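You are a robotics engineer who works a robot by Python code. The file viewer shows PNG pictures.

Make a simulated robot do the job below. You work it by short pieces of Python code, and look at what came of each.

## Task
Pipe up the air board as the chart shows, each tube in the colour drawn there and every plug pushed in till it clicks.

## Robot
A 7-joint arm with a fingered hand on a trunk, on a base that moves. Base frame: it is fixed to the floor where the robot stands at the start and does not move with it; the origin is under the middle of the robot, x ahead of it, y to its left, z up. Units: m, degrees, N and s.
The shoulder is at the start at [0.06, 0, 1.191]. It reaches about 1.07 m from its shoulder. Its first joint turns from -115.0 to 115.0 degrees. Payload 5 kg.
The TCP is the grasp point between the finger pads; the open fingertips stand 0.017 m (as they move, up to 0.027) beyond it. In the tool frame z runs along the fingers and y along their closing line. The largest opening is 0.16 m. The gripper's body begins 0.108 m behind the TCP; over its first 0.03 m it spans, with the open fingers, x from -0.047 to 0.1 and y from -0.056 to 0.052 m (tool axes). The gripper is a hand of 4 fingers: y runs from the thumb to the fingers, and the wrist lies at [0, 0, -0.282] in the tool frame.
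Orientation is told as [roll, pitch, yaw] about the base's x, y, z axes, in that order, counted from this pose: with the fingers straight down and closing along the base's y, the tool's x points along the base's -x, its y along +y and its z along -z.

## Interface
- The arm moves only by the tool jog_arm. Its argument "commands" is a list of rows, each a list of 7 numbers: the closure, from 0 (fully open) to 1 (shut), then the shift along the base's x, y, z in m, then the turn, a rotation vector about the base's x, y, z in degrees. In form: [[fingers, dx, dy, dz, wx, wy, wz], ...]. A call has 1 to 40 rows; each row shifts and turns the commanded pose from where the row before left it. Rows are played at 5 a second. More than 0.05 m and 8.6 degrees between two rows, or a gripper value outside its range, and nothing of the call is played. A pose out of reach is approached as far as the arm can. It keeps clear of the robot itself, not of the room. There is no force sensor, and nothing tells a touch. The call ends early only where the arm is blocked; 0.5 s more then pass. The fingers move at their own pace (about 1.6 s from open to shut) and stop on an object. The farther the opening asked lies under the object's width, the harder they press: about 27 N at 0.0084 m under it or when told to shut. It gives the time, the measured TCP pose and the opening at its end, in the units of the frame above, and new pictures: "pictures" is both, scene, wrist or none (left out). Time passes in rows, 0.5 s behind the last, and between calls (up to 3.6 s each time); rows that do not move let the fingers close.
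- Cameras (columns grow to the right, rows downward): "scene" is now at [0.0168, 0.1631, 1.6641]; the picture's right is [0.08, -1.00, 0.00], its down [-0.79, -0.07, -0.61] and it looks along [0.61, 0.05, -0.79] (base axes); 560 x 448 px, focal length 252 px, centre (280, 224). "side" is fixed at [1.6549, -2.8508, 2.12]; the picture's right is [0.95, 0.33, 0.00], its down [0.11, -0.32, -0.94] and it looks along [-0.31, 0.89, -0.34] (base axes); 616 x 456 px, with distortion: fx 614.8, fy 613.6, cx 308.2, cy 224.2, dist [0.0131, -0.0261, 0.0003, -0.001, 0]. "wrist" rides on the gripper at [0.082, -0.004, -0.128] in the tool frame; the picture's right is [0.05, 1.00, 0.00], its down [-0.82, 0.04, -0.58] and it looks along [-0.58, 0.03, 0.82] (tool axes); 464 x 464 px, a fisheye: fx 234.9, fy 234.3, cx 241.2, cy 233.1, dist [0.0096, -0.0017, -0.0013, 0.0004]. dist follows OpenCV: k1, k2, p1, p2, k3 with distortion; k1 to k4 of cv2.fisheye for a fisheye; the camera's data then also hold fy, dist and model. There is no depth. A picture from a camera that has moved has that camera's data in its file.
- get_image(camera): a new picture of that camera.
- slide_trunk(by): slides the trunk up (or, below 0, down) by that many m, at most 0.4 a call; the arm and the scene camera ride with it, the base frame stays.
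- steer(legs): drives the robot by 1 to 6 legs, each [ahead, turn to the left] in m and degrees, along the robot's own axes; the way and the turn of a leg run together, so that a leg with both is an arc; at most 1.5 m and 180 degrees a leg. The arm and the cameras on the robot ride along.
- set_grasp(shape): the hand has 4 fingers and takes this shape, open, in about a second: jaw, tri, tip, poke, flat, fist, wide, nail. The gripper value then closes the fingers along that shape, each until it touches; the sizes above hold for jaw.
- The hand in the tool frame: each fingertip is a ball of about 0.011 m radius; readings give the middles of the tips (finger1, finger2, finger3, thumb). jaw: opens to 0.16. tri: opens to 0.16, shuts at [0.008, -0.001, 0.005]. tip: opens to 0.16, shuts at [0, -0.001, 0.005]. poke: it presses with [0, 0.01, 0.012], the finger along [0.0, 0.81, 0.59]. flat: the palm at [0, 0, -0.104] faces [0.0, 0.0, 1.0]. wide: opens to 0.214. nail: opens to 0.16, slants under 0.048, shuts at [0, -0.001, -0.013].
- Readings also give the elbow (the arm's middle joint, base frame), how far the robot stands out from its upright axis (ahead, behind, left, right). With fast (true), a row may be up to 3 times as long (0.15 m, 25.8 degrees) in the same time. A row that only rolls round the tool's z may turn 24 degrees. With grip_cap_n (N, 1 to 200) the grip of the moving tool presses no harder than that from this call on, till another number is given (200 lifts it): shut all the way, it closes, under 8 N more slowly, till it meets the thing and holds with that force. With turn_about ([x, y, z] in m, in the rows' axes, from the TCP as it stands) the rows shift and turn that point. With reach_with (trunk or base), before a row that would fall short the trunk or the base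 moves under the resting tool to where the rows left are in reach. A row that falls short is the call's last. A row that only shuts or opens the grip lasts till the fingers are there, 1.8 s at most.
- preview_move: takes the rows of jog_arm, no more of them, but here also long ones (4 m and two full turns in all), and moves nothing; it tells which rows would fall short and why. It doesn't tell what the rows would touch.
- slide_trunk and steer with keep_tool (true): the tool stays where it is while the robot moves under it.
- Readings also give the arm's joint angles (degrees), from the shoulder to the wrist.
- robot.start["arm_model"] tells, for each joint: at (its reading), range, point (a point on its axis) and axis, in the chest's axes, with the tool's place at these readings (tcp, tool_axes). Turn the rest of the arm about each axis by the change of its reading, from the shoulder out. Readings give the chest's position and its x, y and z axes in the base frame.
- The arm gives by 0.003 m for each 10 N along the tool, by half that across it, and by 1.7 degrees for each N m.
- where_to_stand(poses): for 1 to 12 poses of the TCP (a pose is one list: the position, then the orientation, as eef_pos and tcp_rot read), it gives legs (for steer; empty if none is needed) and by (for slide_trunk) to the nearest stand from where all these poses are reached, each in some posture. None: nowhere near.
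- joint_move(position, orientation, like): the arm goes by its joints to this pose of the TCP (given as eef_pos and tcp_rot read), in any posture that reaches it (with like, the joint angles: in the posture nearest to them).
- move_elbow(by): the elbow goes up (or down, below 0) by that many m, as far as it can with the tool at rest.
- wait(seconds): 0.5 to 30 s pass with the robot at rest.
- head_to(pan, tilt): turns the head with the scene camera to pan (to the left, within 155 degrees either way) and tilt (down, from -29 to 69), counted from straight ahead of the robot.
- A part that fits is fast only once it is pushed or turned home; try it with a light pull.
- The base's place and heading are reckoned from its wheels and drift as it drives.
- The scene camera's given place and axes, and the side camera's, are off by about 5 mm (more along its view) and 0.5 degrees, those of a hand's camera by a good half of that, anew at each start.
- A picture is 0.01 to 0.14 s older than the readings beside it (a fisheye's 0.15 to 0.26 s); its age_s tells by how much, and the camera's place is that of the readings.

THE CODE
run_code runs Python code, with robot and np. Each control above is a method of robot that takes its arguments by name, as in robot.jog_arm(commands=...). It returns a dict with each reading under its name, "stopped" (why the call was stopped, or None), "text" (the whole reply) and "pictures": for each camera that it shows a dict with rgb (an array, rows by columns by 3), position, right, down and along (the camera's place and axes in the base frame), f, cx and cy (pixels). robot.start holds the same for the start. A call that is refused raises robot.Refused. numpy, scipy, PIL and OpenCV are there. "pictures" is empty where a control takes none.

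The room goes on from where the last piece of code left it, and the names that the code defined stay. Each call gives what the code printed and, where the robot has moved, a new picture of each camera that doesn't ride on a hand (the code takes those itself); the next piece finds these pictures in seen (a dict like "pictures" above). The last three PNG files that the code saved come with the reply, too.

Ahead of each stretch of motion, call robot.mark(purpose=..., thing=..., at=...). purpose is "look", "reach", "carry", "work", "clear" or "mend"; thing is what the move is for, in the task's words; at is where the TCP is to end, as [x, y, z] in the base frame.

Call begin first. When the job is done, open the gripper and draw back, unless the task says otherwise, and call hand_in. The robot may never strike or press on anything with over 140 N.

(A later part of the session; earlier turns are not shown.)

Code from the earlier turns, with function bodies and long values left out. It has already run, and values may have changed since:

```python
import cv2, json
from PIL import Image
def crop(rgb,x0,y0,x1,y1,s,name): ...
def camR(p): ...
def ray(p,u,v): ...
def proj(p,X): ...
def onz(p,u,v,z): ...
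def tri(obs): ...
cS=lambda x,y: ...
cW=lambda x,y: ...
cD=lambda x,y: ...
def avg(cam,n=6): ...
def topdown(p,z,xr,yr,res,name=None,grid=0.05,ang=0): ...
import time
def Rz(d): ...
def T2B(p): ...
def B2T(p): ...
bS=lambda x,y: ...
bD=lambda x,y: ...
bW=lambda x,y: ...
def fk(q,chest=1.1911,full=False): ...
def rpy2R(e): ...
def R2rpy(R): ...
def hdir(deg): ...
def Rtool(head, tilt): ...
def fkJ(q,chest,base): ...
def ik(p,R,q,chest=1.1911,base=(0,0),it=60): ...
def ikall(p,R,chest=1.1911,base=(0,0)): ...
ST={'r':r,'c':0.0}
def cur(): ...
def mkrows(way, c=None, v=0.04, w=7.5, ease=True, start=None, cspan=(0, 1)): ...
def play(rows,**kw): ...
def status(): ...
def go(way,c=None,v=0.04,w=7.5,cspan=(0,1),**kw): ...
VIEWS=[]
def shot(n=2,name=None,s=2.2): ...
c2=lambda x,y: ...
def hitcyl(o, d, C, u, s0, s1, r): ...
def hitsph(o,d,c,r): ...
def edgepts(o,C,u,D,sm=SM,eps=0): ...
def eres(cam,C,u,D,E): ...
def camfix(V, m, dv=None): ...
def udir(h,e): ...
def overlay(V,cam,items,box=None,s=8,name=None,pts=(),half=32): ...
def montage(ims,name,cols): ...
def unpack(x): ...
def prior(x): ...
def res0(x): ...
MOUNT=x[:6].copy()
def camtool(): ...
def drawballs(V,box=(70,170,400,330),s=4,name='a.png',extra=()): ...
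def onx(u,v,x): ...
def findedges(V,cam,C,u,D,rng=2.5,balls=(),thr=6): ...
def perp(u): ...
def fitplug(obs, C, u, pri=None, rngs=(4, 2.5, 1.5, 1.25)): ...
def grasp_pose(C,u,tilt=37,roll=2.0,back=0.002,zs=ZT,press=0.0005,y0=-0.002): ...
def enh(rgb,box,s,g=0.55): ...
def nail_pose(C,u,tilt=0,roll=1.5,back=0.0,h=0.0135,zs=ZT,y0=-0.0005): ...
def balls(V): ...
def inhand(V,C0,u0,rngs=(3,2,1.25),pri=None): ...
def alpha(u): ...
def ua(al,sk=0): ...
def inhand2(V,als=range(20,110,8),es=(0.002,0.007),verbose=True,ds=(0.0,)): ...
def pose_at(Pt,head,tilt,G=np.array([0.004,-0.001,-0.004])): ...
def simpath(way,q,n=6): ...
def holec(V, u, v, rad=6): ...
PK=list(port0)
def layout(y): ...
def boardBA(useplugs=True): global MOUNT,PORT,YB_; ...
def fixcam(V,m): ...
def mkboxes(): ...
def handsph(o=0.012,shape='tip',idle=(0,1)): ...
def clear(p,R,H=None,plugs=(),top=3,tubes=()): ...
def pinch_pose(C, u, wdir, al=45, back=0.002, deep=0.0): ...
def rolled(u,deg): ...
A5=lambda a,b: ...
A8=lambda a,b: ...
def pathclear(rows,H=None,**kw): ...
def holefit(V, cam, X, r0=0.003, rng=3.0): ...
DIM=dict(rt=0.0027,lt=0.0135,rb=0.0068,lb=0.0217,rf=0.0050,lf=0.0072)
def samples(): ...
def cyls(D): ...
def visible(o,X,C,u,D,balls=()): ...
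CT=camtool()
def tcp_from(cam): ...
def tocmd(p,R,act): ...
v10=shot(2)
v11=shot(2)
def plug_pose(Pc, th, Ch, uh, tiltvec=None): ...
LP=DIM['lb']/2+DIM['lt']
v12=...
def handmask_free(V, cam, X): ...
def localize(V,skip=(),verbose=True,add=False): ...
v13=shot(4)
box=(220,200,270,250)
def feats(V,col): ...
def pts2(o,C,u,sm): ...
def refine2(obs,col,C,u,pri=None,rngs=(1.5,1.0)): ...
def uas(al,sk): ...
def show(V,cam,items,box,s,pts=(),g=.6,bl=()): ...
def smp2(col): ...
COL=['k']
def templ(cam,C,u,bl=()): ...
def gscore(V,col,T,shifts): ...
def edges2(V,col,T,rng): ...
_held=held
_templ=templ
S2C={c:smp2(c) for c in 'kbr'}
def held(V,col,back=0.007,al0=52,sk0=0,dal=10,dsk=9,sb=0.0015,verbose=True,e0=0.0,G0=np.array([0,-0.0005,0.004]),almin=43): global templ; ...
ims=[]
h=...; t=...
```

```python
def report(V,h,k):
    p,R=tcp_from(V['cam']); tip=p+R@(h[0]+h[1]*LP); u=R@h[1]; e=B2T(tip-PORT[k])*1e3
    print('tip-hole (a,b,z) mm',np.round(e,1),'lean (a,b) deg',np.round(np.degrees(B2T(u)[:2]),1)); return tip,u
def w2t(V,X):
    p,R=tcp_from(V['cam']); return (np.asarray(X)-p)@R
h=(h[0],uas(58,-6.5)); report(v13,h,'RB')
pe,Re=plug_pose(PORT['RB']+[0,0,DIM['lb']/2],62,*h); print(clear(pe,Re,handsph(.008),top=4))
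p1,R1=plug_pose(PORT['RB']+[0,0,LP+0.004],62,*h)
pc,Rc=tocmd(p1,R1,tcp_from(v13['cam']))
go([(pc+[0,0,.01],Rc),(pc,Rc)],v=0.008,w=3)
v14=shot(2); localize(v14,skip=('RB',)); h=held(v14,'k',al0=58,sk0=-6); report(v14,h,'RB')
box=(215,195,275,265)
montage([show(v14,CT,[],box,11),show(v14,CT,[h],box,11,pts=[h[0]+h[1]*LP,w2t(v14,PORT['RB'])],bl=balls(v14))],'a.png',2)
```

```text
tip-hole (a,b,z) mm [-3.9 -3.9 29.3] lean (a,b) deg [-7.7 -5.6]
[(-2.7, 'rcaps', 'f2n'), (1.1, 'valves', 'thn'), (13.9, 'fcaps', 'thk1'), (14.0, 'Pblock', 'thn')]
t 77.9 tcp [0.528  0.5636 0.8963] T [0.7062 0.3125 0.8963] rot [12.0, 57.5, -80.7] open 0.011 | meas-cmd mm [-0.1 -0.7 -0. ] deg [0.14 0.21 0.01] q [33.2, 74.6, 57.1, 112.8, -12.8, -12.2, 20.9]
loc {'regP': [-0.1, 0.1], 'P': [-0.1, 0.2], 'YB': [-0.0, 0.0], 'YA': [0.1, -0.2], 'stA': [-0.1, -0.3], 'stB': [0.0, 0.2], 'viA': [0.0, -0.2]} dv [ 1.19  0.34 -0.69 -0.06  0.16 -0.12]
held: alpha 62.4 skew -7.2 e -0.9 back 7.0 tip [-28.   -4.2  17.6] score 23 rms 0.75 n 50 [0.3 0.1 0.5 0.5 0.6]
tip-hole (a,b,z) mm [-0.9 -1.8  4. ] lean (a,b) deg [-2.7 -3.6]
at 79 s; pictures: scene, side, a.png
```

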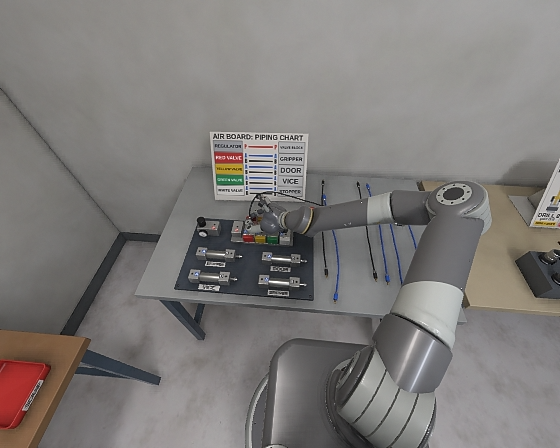

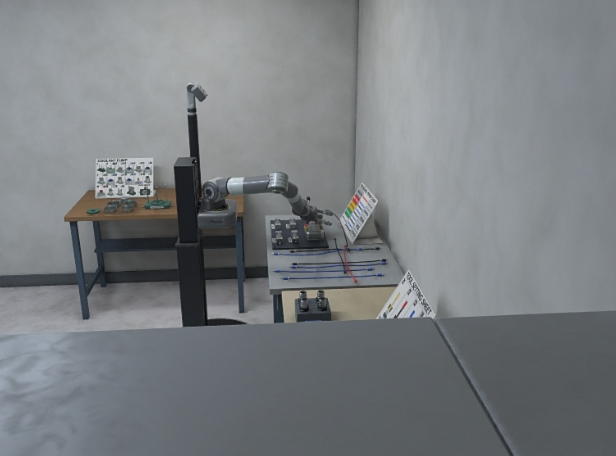

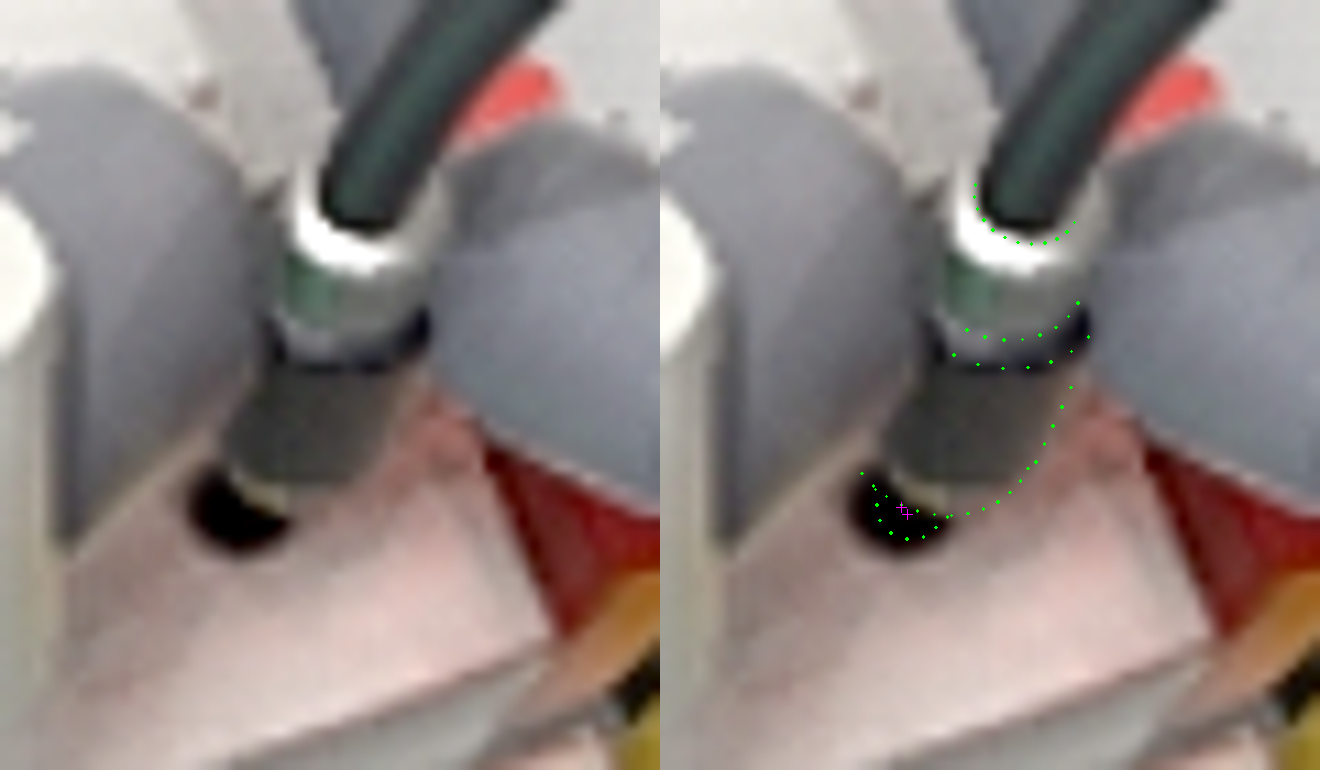

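```python
def held(V,col,back=0.007,al0=52,sk0=0,dal=10,dsk=9,sb=0.0015,verbose=True,e0=0.0,G0=np.array([0,-0.0005,0.004]),almin=43,init=None):
    COL[0]=col; bl=[(V['tips'][1],.0110),(V['tips'][3],.0128)]; best=(-1e9,)
    cam=V.get('cam') or camfix(V,MOUNT); HU=np.array([proj(cam,PORT[k]) for k in PK]); HR=np.array([235*.004/np.linalg.norm(PORT[k]-cam['position'])+1 for k in PK])
    def T(cam_,C,u,bl_=bl):
        sm,uv,n=_templ(CT,C,u,bl); k=~((sm[:,0]==1)&(sm[:,1]==3))
        if col=='k':
            k&=~((sm[:,0]==1)&(sm[:,1]==2))
            inh=(np.linalg.norm(uv[:,None]-HU[None],axis=2)<HR).any(1); k&=~(inh&(sm[:,5]==0))
            rim=uv[(sm[:,0]==1)&(sm[:,1]==-1)]
            if len(rim): k&=~((sm[:,5]==0)&(np.linalg.norm(uv[:,None]-rim[None],axis=2).min(1)<2.5))
        return sm[k],uv[k],n[k]
    SHs=np.array([(i,j) for i in np.arange(-2.5,2.6,.83) for j in np.arange(-4,4.1,.8)]); sc=0
    if init is None:
        for al in np.arange(max(al0-dal,almin),al0+dal+.1,2):
            for sk in np.arange(sk0-dsk,sk0+dsk+.1,1.5):
                u=uas(al,sk); C=G0+u*back+e0*np.array([u[2],0,-u[0]]); sc=gscore(V,col,T(CT,C,u),SHs); i=sc.argmax()
                if sc[i]>best[0]: best=(sc[i],u,SHs[i],C)
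        sc,u,sh,C=best; dist=np.linalg.norm(C-CT['position']); C=CT['position']+dist*ray(CT,*(proj(CT,C)+sh))
    else: C,u=init
    global templ
    templ=T
    try: C,u,sd,rms,n=refine2([(V,CT,bl)],col,C,u,pri=lambda c,v:[((c-G0)@v-back)/sb*3])
    finally: templ=_templ
    nn=np.array([u[2],0,-u[0]])
    if verbose: print('held: alpha %.1f skew %.1f e %.1f back %.1f'%(alpha(u),np.degrees(np.arcsin(u[1])),(C-G0)@nn*1e3,(C-G0)@u*1e3),'tip',np.round((C+u*LP)*1e3,1),'score %.0f rms %.2f n %d'%(sc,rms,n),np.round(sd,1))
    return C,u
ims=[]; box=(220,200,270,250)
for v in (v11,v12,v13,v14):
    h=held(v,'k',sk0=-4); ims.append(show(v,CT,[h],box,12,pts=[h[0]+h[1]*LP],bl=balls(v)))
report(v14,h,'RB')
montage(ims,'a.png',2)
```

```text
held: alpha 52.7 skew -2.9 e 0.4 back 7.0 tip [-24.7  -1.3  23.3] score 9 rms 0.29 n 26 [0.3 0.3 0.4 1.5 0.8]
held: alpha 53.8 skew -5.9 e -0.6 back 7.0 tip [-25.6  -3.1  21.9] score 11 rms 0.41 n 22 [0.3 0.3 0.5 1.5 1.4]
held: alpha 55.3 skew -5.4 e -0.8 back 7.0 tip [-26.2  -3.1  21.1] score 10 rms 0.40 n 22 [0.3 0.3 0.5 1.6 1.4]
held: alpha 60.5 skew -5.3 e -1.5 back 7.0 tip [-27.9  -3.7  18.1] score 13 rms 0.59 n 28 [0.3 0.2 0.5 1.  0.7]
tip-hole (a,b,z) mm [-0.2 -1.6  3.9] lean (a,b) deg [-0.1 -2.7]
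at 79 s; pictures: a.png
```

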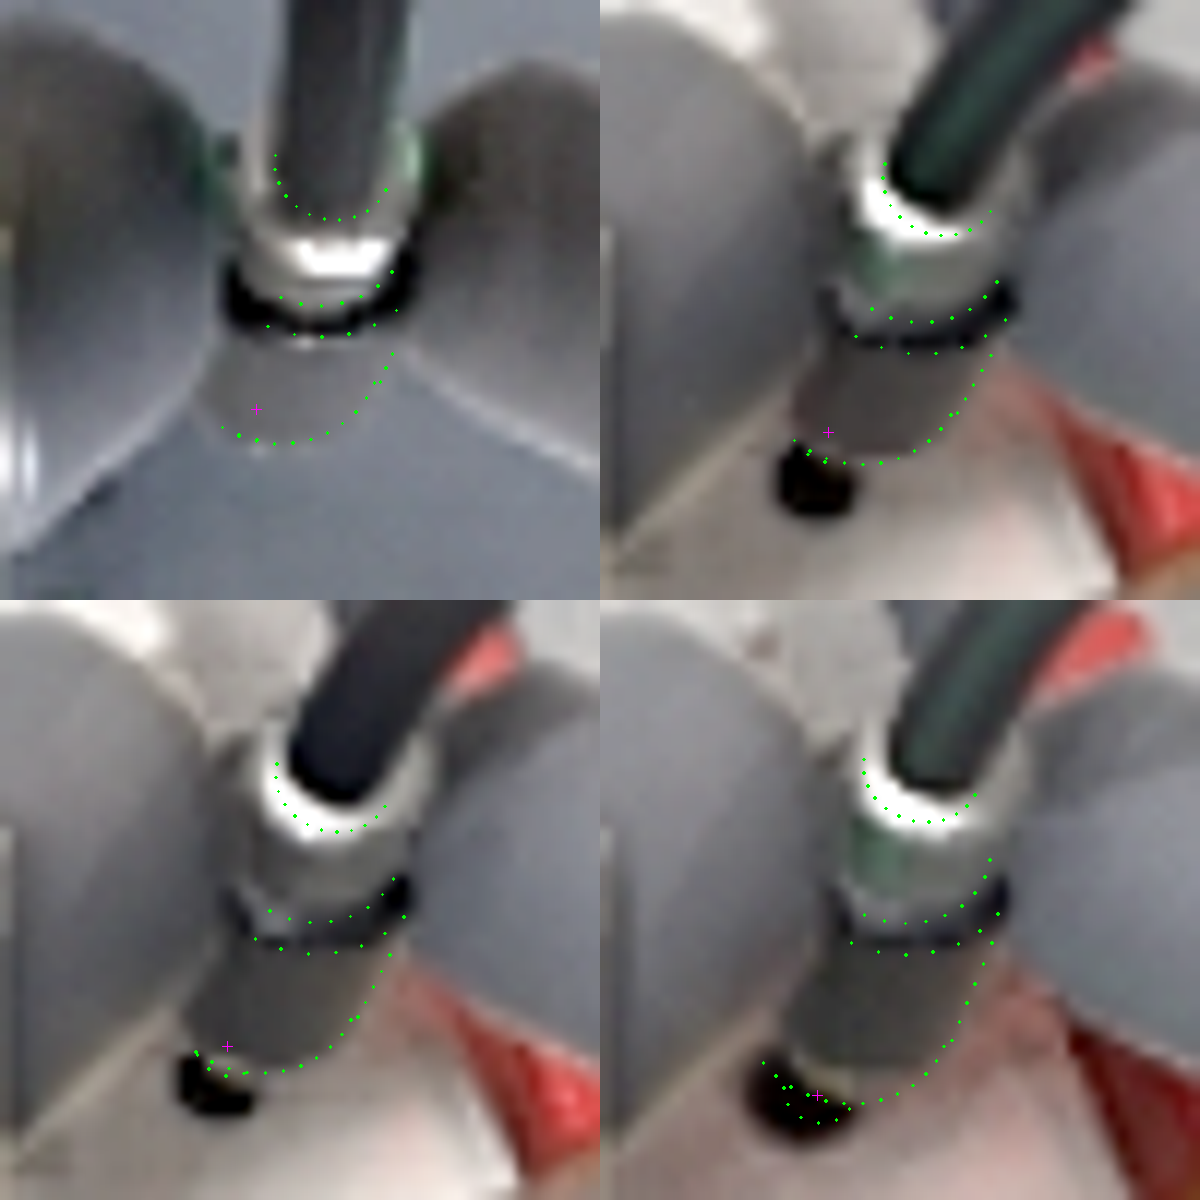

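```python
v15=shot(3)
def stretch(rgb,box,s,lo,hi):
    a=np.clip((rgb[box[1]:box[3],box[0]:box[2]].astype(float)-lo)/(hi-lo),0,1)**.8*255
    return Image.fromarray(a.astype(np.uint8)).resize((a.shape[1]*s,a.shape[0]*s),Image.LANCZOS)
b2=(226,222,262,252)
print(v15['rgb'][234:248,236:246,0]); print(v15['rgb'][234:248,236:246,2])
montage([stretch(v['rgb'],b2,18,0,130) for v in (v12,v13,v14,v15)],'a.png',2)
```

```text
[[24 22 21 21 22 22 23 25 26 28]
 [23 22 21 22 22 23 24 24 26 27]
 [22 21 21 22 23 23 24 25 26 29]
 [26 22 21 21 24 24 25 26 27 28]
 [37 30 24 23 22 23 24 25 26 29]
 [42 45 44 41 29 28 28 29 34 41]
 [29 44 54 53 41 43 41 42 45 52]
 [ 7 25 40 48 48 54 56 56 55 58]
 [ 8  8  8  9 11 33 48 56 60 69]
 [ 6  5  5 10 21 39 52 62 68 72]
 [11 12 17 25 39 57 64 66 70 74]
 [27 30 38 48 59 74 73 71 70 72]
 [52 56 63 72 78 78 76 73 71 72]
 [73 70 72 74 77 77 77 79 80 84]]
[[22 22 21 21 21 22 22 23 24 25]
 [22 21 21 21 21 22 22 23 24 24]
 [21 20 20 21 23 23 23 23 24 26]
 [23 20 19 20 23 23 23 24 24 25]
 [34 26 21 20 19 21 22 23 23 25]
 [38 38 36 32 22 23 24 25 29 33]
 [25 36 42 40 28 31 32 33 35 41]
 [ 4 18 29 35 34 41 44 43 41 42]
 [ 6  4  1  0  0 21 36 43 45 53]
 [ 3  1  0  4 13 30 41 48 53 57]
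 [ 8  8 12 19 30 47 51 53 57 59]
 [20 22 30 39 49 62 60 58 58 59]
 [42 45 52 60 66 65 63 60 59 60]
 [59 57 58 61 63 65 65 66 67 71]]
at 83 s; pictures: a.png
```

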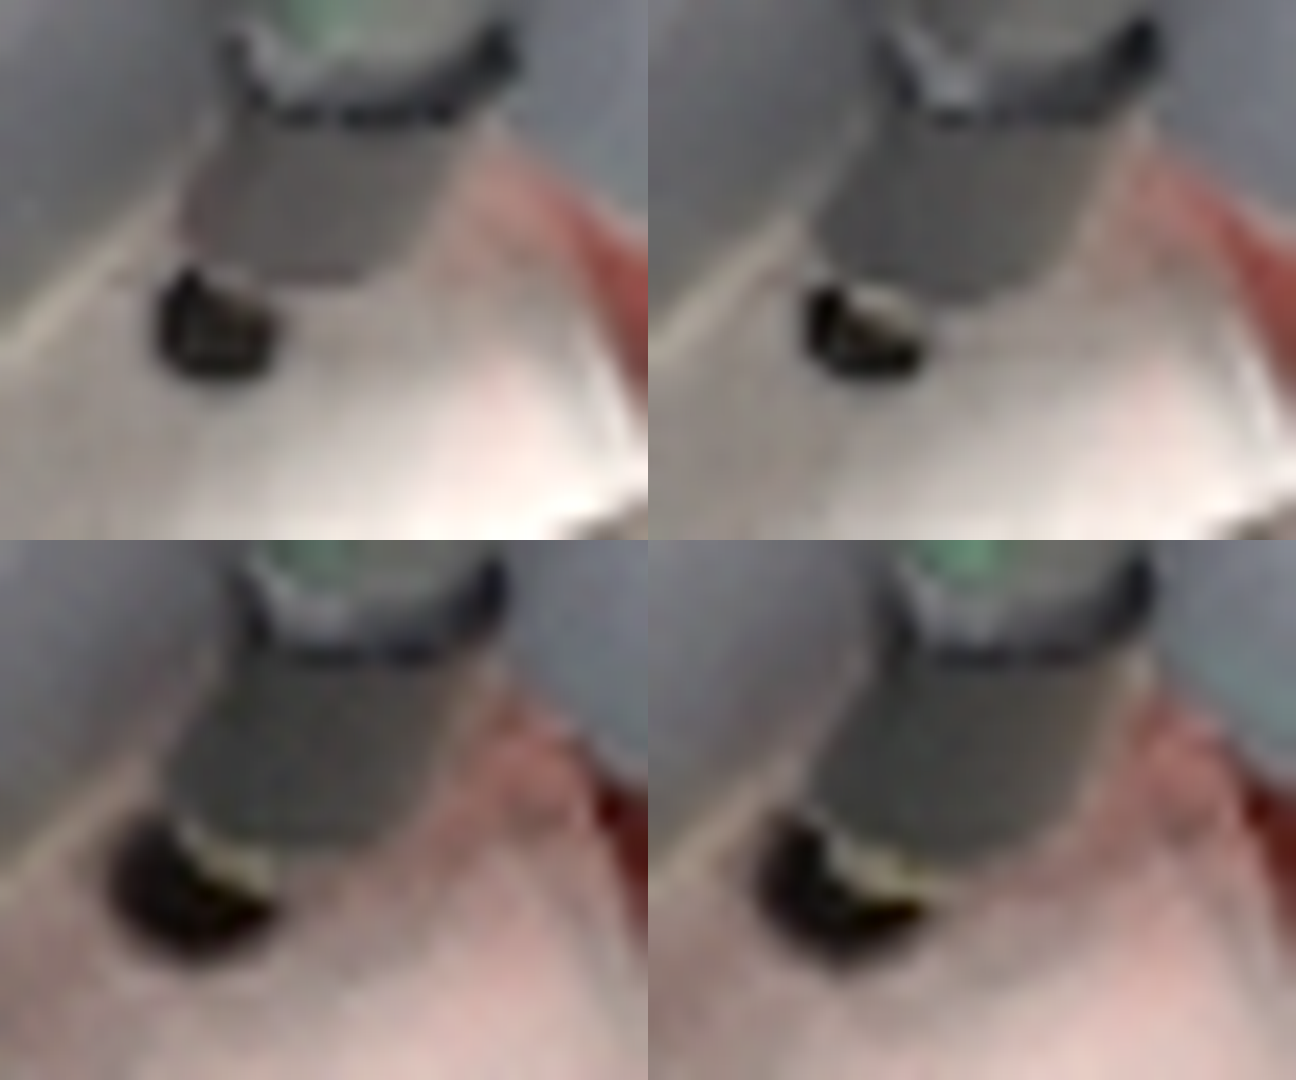

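```python
robot.mark(purpose='work',thing='black tube plug into red valve B',at=list(map(float,PORT['RB']+[0,0,0.022])))
p,R=ST['cmd']; p1=p+T2B([0.0003,0.0009,-0.001])
go([(p1,R),(p1+[0,0,-0.009],R)],v=0.0025)
v16=shot(2); localize(v16,skip=('RB',)); h=held(v16,'k',al0=60,sk0=-6); report(v16,h,'RB'); print(tcp_from(v16['cam'])[0]-ST['cmd'][0],tcp_from(v14['cam'])[0]-p)
box=(215,195,275,265)
montage([show(v16,CT,[],box,11),show(v16,CT,[h],box,11,pts=[h[0]+h[1]*LP,w2t(v16,PORT['RB'])],bl=balls(v16))],'a.png',2)
```

```text
t 84.7 tcp [0.528  0.5636 0.8909] T [0.7062 0.3125 0.8909] rot [12.7, 57.7, -80.2] open 0.0112 | meas-cmd mm [-0.  -1.6  4.6] deg [ 0.4  -0.12 -0.08] q [33.2, 75.7, 57.0, 112.4, -13.3, -12.7, 20.5]
loc {'regP': [0.1, 0.2], 'P': [-0.1, 0.0], 'YB': [0.0, 0.1], 'YA': [0.1, -0.2], 'stA': [-0.0, -0.3], 'stB': [-0.1, 0.2]} dv [ 0.26 -0.96  0.15  0.07  0.16  0.06]
held: alpha 59.9 skew -5.5 e -1.3 back 7.0 tip [-27.7  -3.1  18.6] score 14 rms 0.46 n 31 [0.3 0.2 0.5 0.7 0.6]
tip-hole (a,b,z) mm [ 0.7 -0.4 -0.5] lean (a,b) deg [ 0.4 -1.9]
[0.0011 0.0011 0.0039] [ 0.0014  0.0014 -0.0017]
at 85 s; pictures: scene, side, a.png
```

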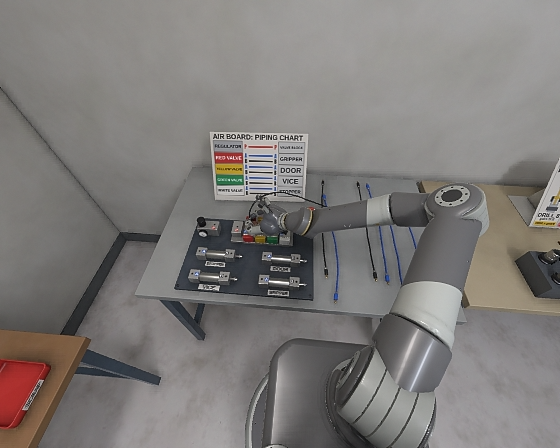

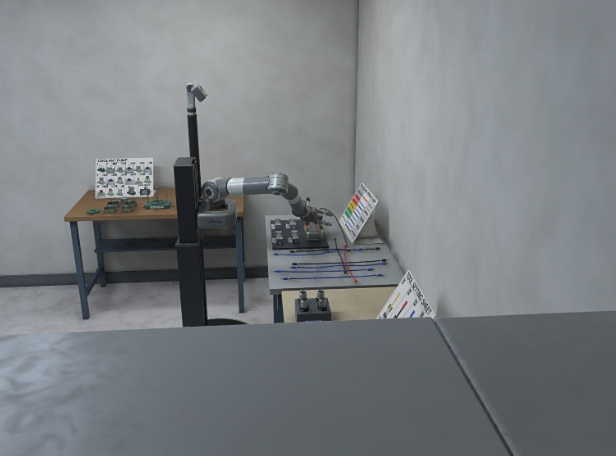

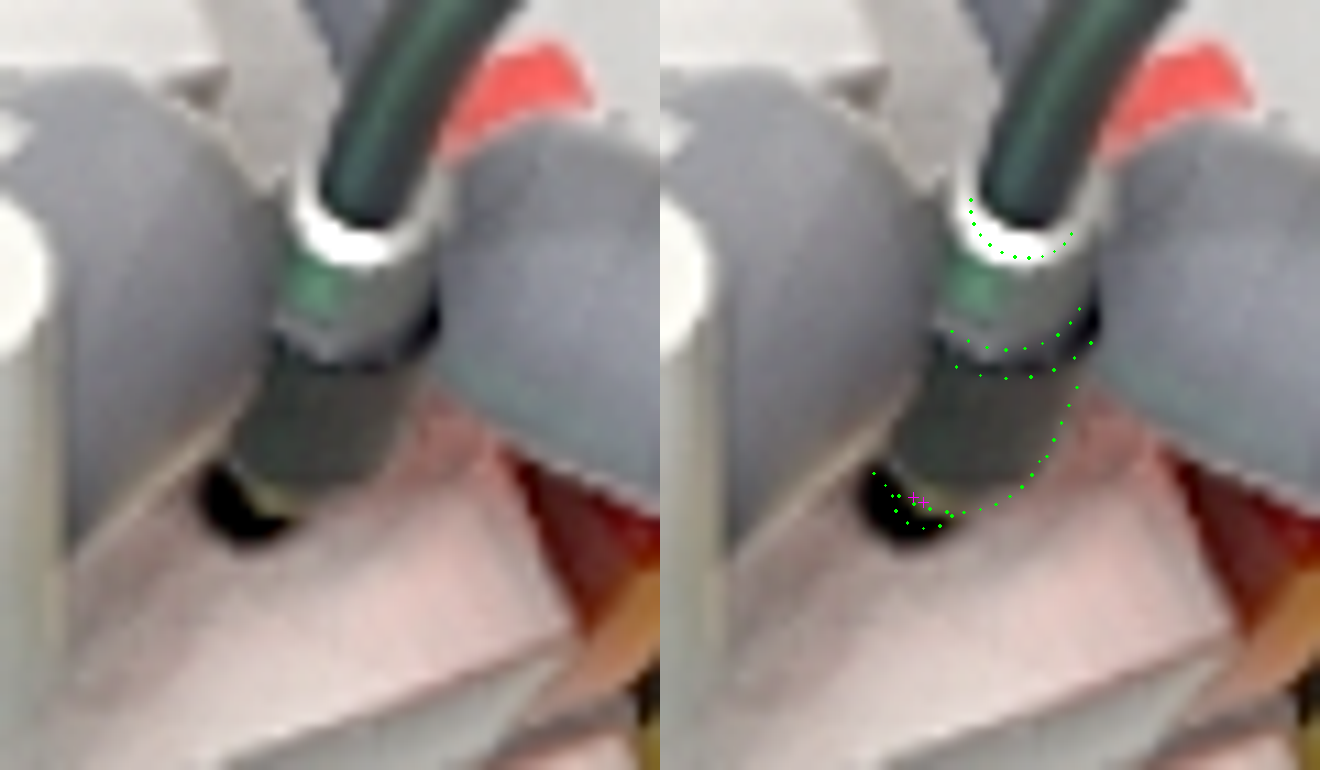

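```python
p,R=ST['cmd']; p1=p+[0,0,0.0075]; p2=p1+T2B([-0.0021,-0.0003,0])
go([(p1,R),(p2,R)],v=0.004)
v17=shot(2); localize(v17,skip=('RB',)); h=held(v17,'k',al0=60,sk0=-6); report(v17,h,'RB'); print(tcp_from(v17['cam'])[0]-ST['cmd'][0])
b2=(226,222,262,252)
montage([stretch(v['rgb'],b2,18,0,130) for v in (v16,v17)]+[show(v,CT,[],b2,18,pts=[w2t(v,PORT['RB']+0.0035*hdir(a)) for a in range(0,360,45)]) for v in (v16,v17)],'a.png',2)
```

```text
t 86.3 tcp [0.5269 0.5627 0.8924] T [0.7049 0.3121 0.8924] rot [12.0, 57.4, -80.7] open 0.0111 | meas-cmd mm [ 0.7 -1.4 -1.4] deg [0.05 0.2  0.01] q [33.2, 74.9, 56.9, 113.1, -12.8, -12.7, 20.8]
loc {'regP': [-0.0, 0.3], 'P': [-0.0, 0.0], 'YB': [-0.0, 0.0], 'YA': [0.1, -0.2], 'stA': [-0.1, -0.2], 'stB': [-0.1, 0.2], 'viA': [0.0, -0.3]} dv [ 1.06  1.23 -0.06 -0.05  0.14 -0.16]
held: alpha 59.5 skew -5.6 e -1.4 back 7.0 tip [-27.6  -3.4  18.6] score 13 rms 0.52 n 27 [0.3 0.2 0.5 1.  0.7]
tip-hole (a,b,z) mm [-1.5 -0.8  1.2] lean (a,b) deg [ 0.  -1.6]
[ 0.0016  0.0011 -0.0019]
at 86 s; pictures: scene, side, a.png
```

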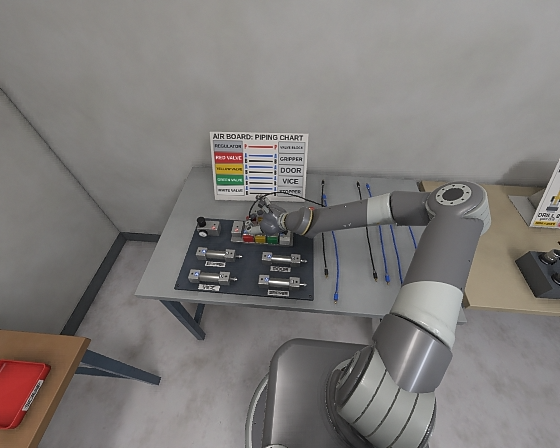

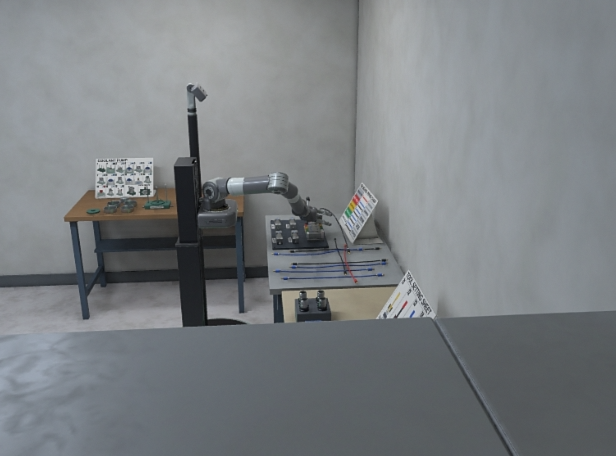

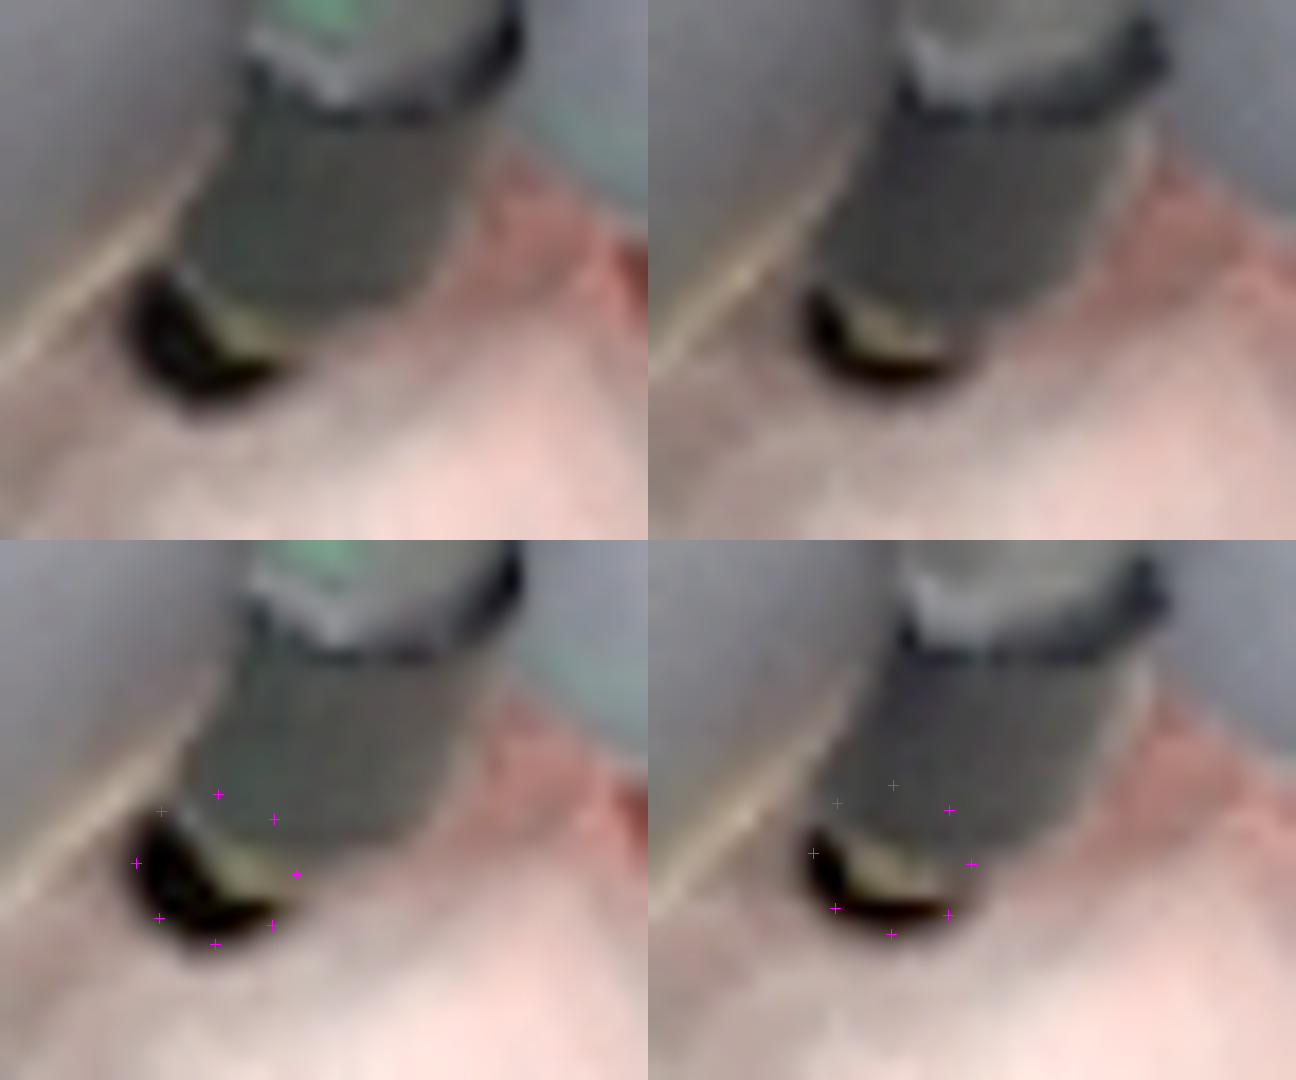

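```python
p,R=ST['cmd']; p1=p+T2B([-0.0003,0.0001,0])
go([(p1+[0,0,-0.001],R),(p1+[0,0,-0.008],R)],v=0.0025)
v18=shot(2); localize(v18,skip=('RB',)); print(tcp_from(v18['cam'])[0]-ST['cmd'][0],tcp_from(v18['cam'])[0]-tcp_from(v16['cam'])[0])
montage([show(v18,CT,[],box,11),show(v18,CT,[],box,11,pts=[w2t(v18,PORT['RB']+0.0035*hdir(a)) for a in range(0,360,45)])],'a.png',2)
```

```text
t 87.5 tcp [0.5265 0.5629 0.8856] T [0.7046 0.3124 0.8856] rot [12.0, 57.4, -80.7] open 0.0112 | meas-cmd mm [ 0.6 -1.2 -0.2] deg [0.05 0.2  0.01] q [33.1, 75.9, 56.6, 112.6, -13.2, -12.9, 20.5]
loc {'regP': [0.1, 0.1], 'P': [-0.2, 0.1], 'YB': [0.2, -0.1], 'YA': [-0.1, -0.1], 'stA': [-0.0, -0.3], 'stB': [-0.0, 0.1]} dv [ 0.55  0.27  1.01 -0.06  0.09  0.07]
[0.0013 0.001  0.0003] [-0.0019 -0.0011 -0.0041]
at 87 s; pictures: scene, side, a.png
```

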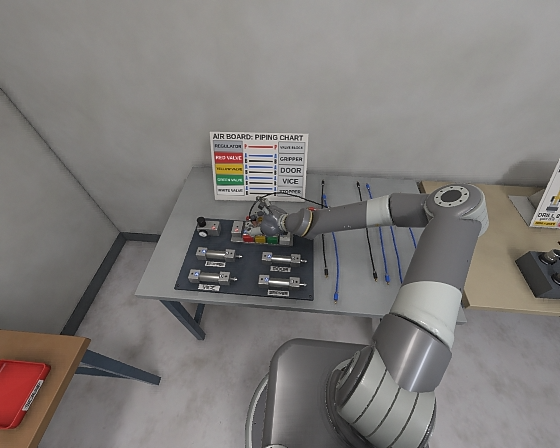

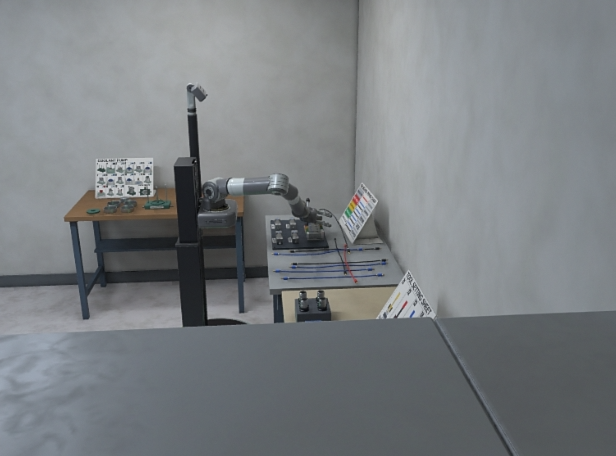

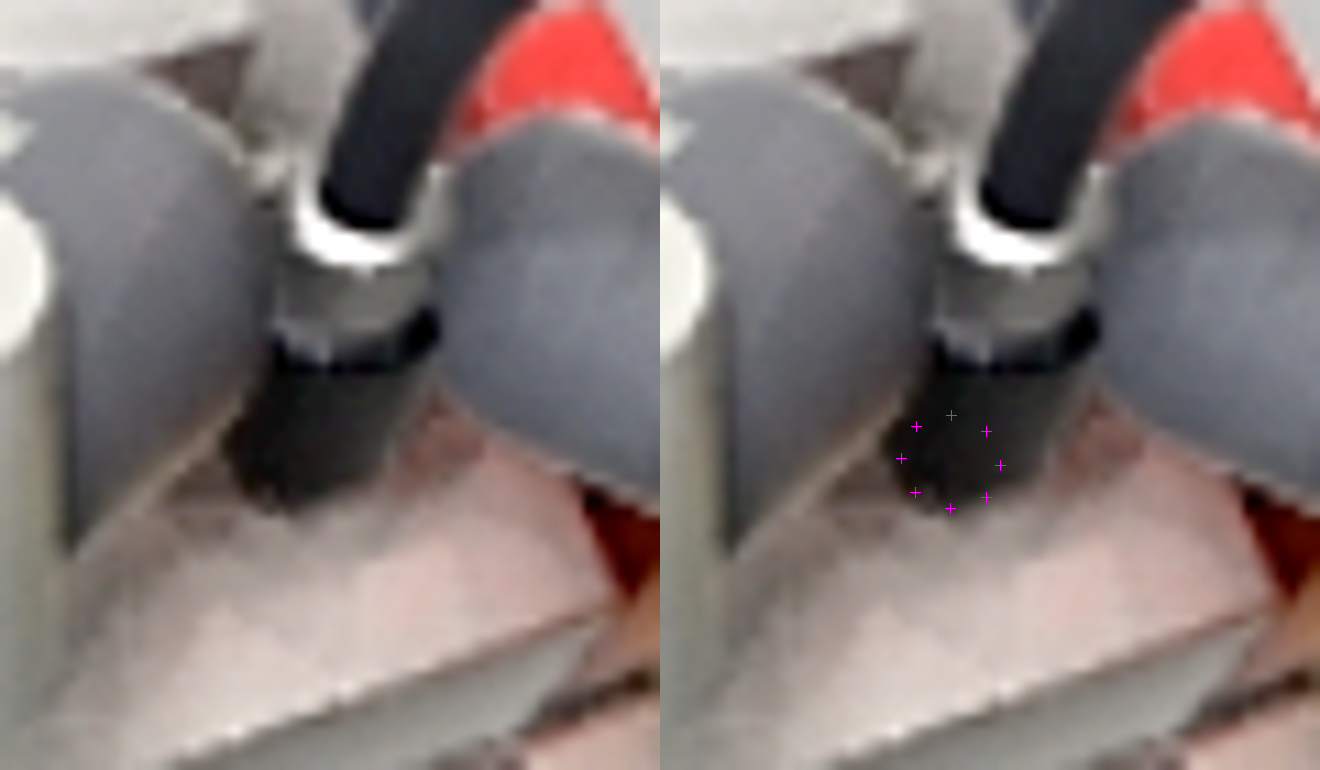

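```python
z16=tcp_from(v16['cam'])[0][2]; ims=[]
for dz in (0.006,0.004,0.004):
    p,R=ST['cmd']; go([(p+[0,0,-dz],R)],v=0.003)
    v=shot(1); localize(v,skip=('RB',),verbose=False); a=tcp_from(v['cam'])[0]; print('  depth mm',round((z16-a[2])*1e3,1),'lag',np.round((a-ST['cmd'][0])*1e3,1),ST['r']['fingertips'])
    ims.append(show(v,CT,[],box,8,pts=[w2t(v,PORT['RB']+0.0035*hdir(a)) for a in range(0,360,45)]))
montage(ims,'a.png',3)
```

```text
t 88.6 tcp [0.5265 0.5639 0.8828] T [0.705  0.3134 0.8828] rot [12.3, 57.5, -80.4] open 0.0112 | meas-cmd mm [ 0.6 -0.2  3. ] deg [0.17 0.06 0.06] q [33.2, 76.5, 56.6, 112.4, -13.5, -13.1, 20.3]
  depth mm 7.7 lag [1.3 0.8 2.7] [[0.0298, 0.0939, 0.0046], [0.0, 0.0152, 0.0049], [-0.0298, 0.0937, 0.005], [0.0002, -0.0148, 0.0025]]
t 89.2 tcp [0.526  0.5646 0.8811] T [0.7048 0.3142 0.8811] rot [12.5, 57.7, -80.4] open 0.0112 | meas-cmd mm [0.1 0.5 5.3] deg [ 0.39 -0.02 -0.11] q [33.2, 77.0, 56.5, 112.3, -13.8, -13.2, 20.1]
  depth mm 10.5 lag [1.5 0.5 3.9] [[0.0298, 0.0939, 0.0046], [0.0, 0.0152, 0.0049], [-0.0298, 0.0937, 0.005], [0.0002, -0.0148, 0.0025]]
t 89.9 tcp [0.5258 0.5644 0.8807] T [0.7045 0.3141 0.8807] rot [13.4, 57.8, -79.4] open 0.0113 | meas-cmd mm [-0.1  0.3  8.9] deg [ 0.57 -0.47  0.13] q [33.3, 77.4, 56.5, 112.3, -14.1, -13.7, 19.9]
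  depth mm 10.9 lag [1.1 0.5 7.5] [[0.0298, 0.0939, 0.0046], [0.0, 0.0152, 0.0049], [-0.0298, 0.0937, 0.005], [0.0002, -0.0148, 0.0025]]
at 90 s; pictures: scene, side, a.png
```

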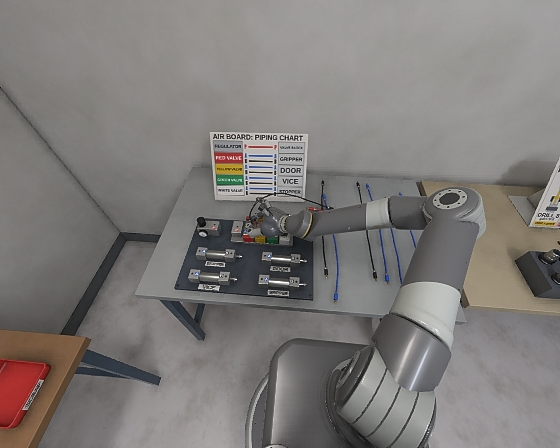

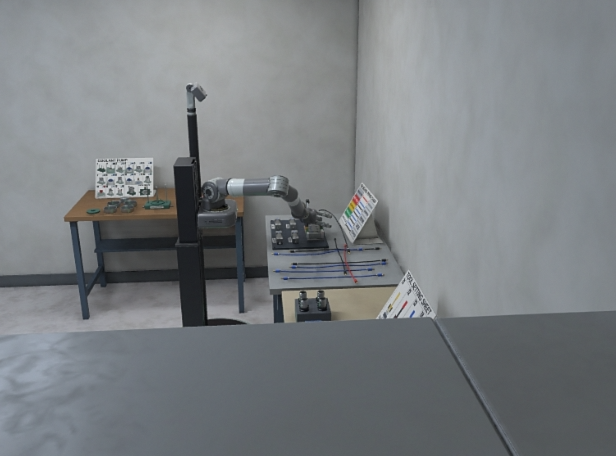

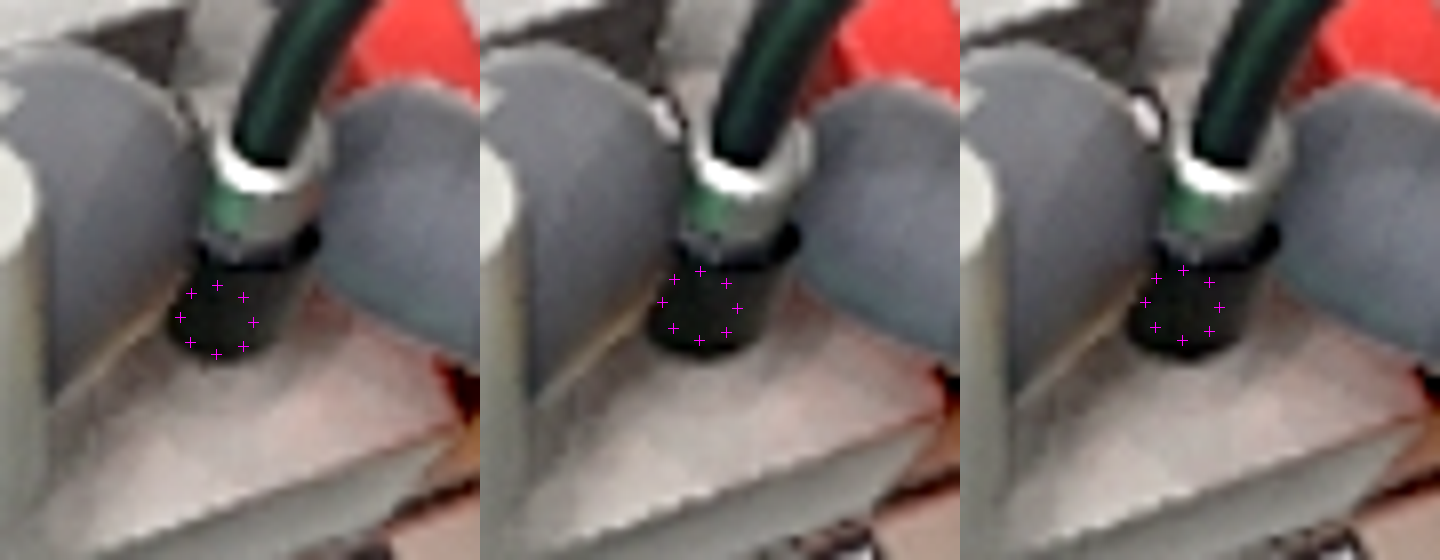

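```python
ims=[]
for dz in (0.0095,0.004):
    p,R=ST['cmd']; go([(p+[0,0,dz],R)],v=0.004)
    v=shot(1); localize(v,skip=('RB',),verbose=False); a=tcp_from(v['cam'])[0]; print('  depth mm',round((z16-a[2])*1e3,1),'lag',np.round((a-ST['cmd'][0])*1e3,1),ST['r']['fingertips'])
    ims.append(show(v,CT,[],box,10,pts=[w2t(v,PORT['RB']+0.0035*hdir(a)) for a in range(0,360,45)]))
montage(ims,'a.png',2)
```

```text
t 90.9 tcp [0.5259 0.5644 0.8811] T [0.7046 0.314  0.8811] rot [12.2, 57.4, -80.4] open 0.0112 | meas-cmd mm [ 0.   0.3 -0.2] deg [0.06 0.09 0.14] q [33.1, 76.5, 56.4, 112.5, -13.4, -13.3, 20.2]
  depth mm 11.1 lag [ 1.2  0.3 -2.1] [[0.0298, 0.0939, 0.0046], [0.0, 0.0152, 0.0049], [-0.0298, 0.0937, 0.005], [0.0002, -0.0148, 0.0025]]
t 91.8 tcp [0.5258 0.564  0.8812] T [0.7044 0.3137 0.8812] rot [12.3, 57.2, -80.5] open 0.0111 | meas-cmd mm [-0.1 -0.1 -4.1] deg [-0.12  0.01 -0.04] q [32.9, 76.1, 56.3, 112.6, -13.0, -13.5, 20.4]
  depth mm 9.6 lag [ 1.4  1.2 -4.7] [[0.0298, 0.0939, 0.0046], [-0.0002, 0.0149, 0.0057], [-0.0298, 0.0937, 0.005], [0.0002, -0.0148, 0.0025]]
at 92 s; pictures: scene, side, a.png
```

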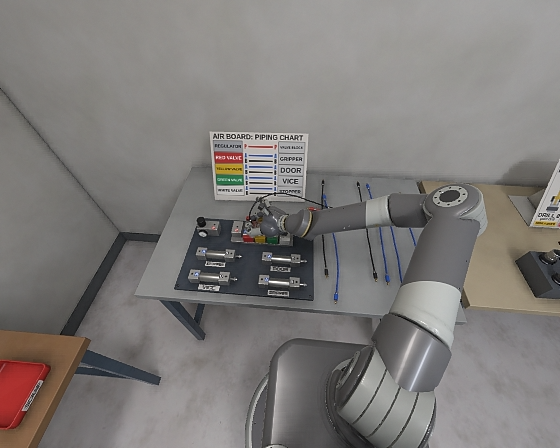

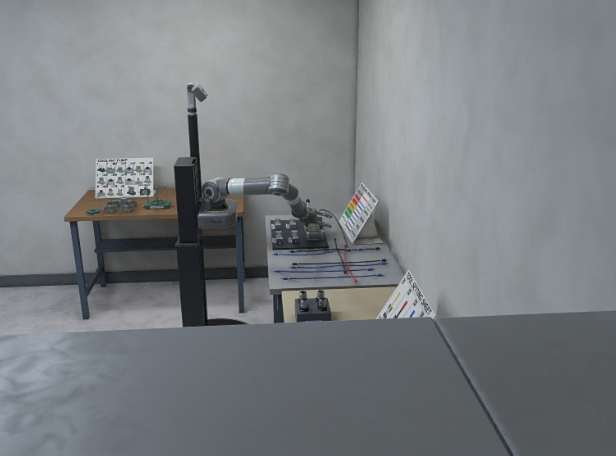

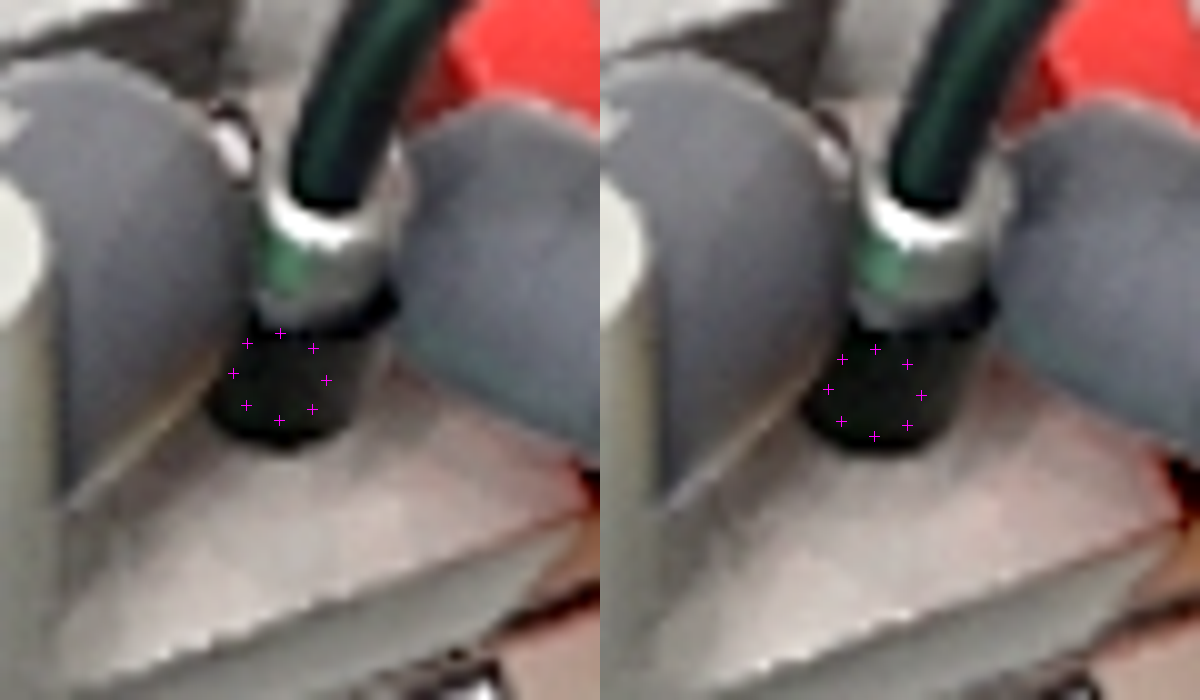

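```python
v=shot(2); localize(v,skip=('RB',),verbose=True); a=tcp_from(v['cam'])[0]; print('  depth mm',round((z16-a[2])*1e3,1),'lag',np.round((a-ST['cmd'][0])*1e3,1))
ims=[show(w,CT,[],box,8,pts=[w2t(w,PORT['RB']+0.0035*hdir(a)) for a in range(0,360,45)]) for w in (VIEWS[-3],VIEWS[-2],v)]
montage(ims,'a.png',3)
Sc2=avg('scene',3); crop(Sc2['rgb'],190,160,400,290,6,'b.png'); Sx2=avg('side',3); crop(Sx2['rgb'],280,185,380,275,10,'c.png')
```

```text
loc {'regP': [0.1, 0.2], 'P': [-0.0, 0.0], 'YB': [-0.1, 0.1], 'YA': [0.1, -0.2], 'stA': [-0.1, -0.4], 'stB': [-0.1, 0.0]} dv [-0.06 -0.39 -0.29  0.04  0.21 -0.17]
  depth mm 9.6 lag [ 1.4  1.2 -4.7]
at 92 s; pictures: a.png, b.png, c.png
```

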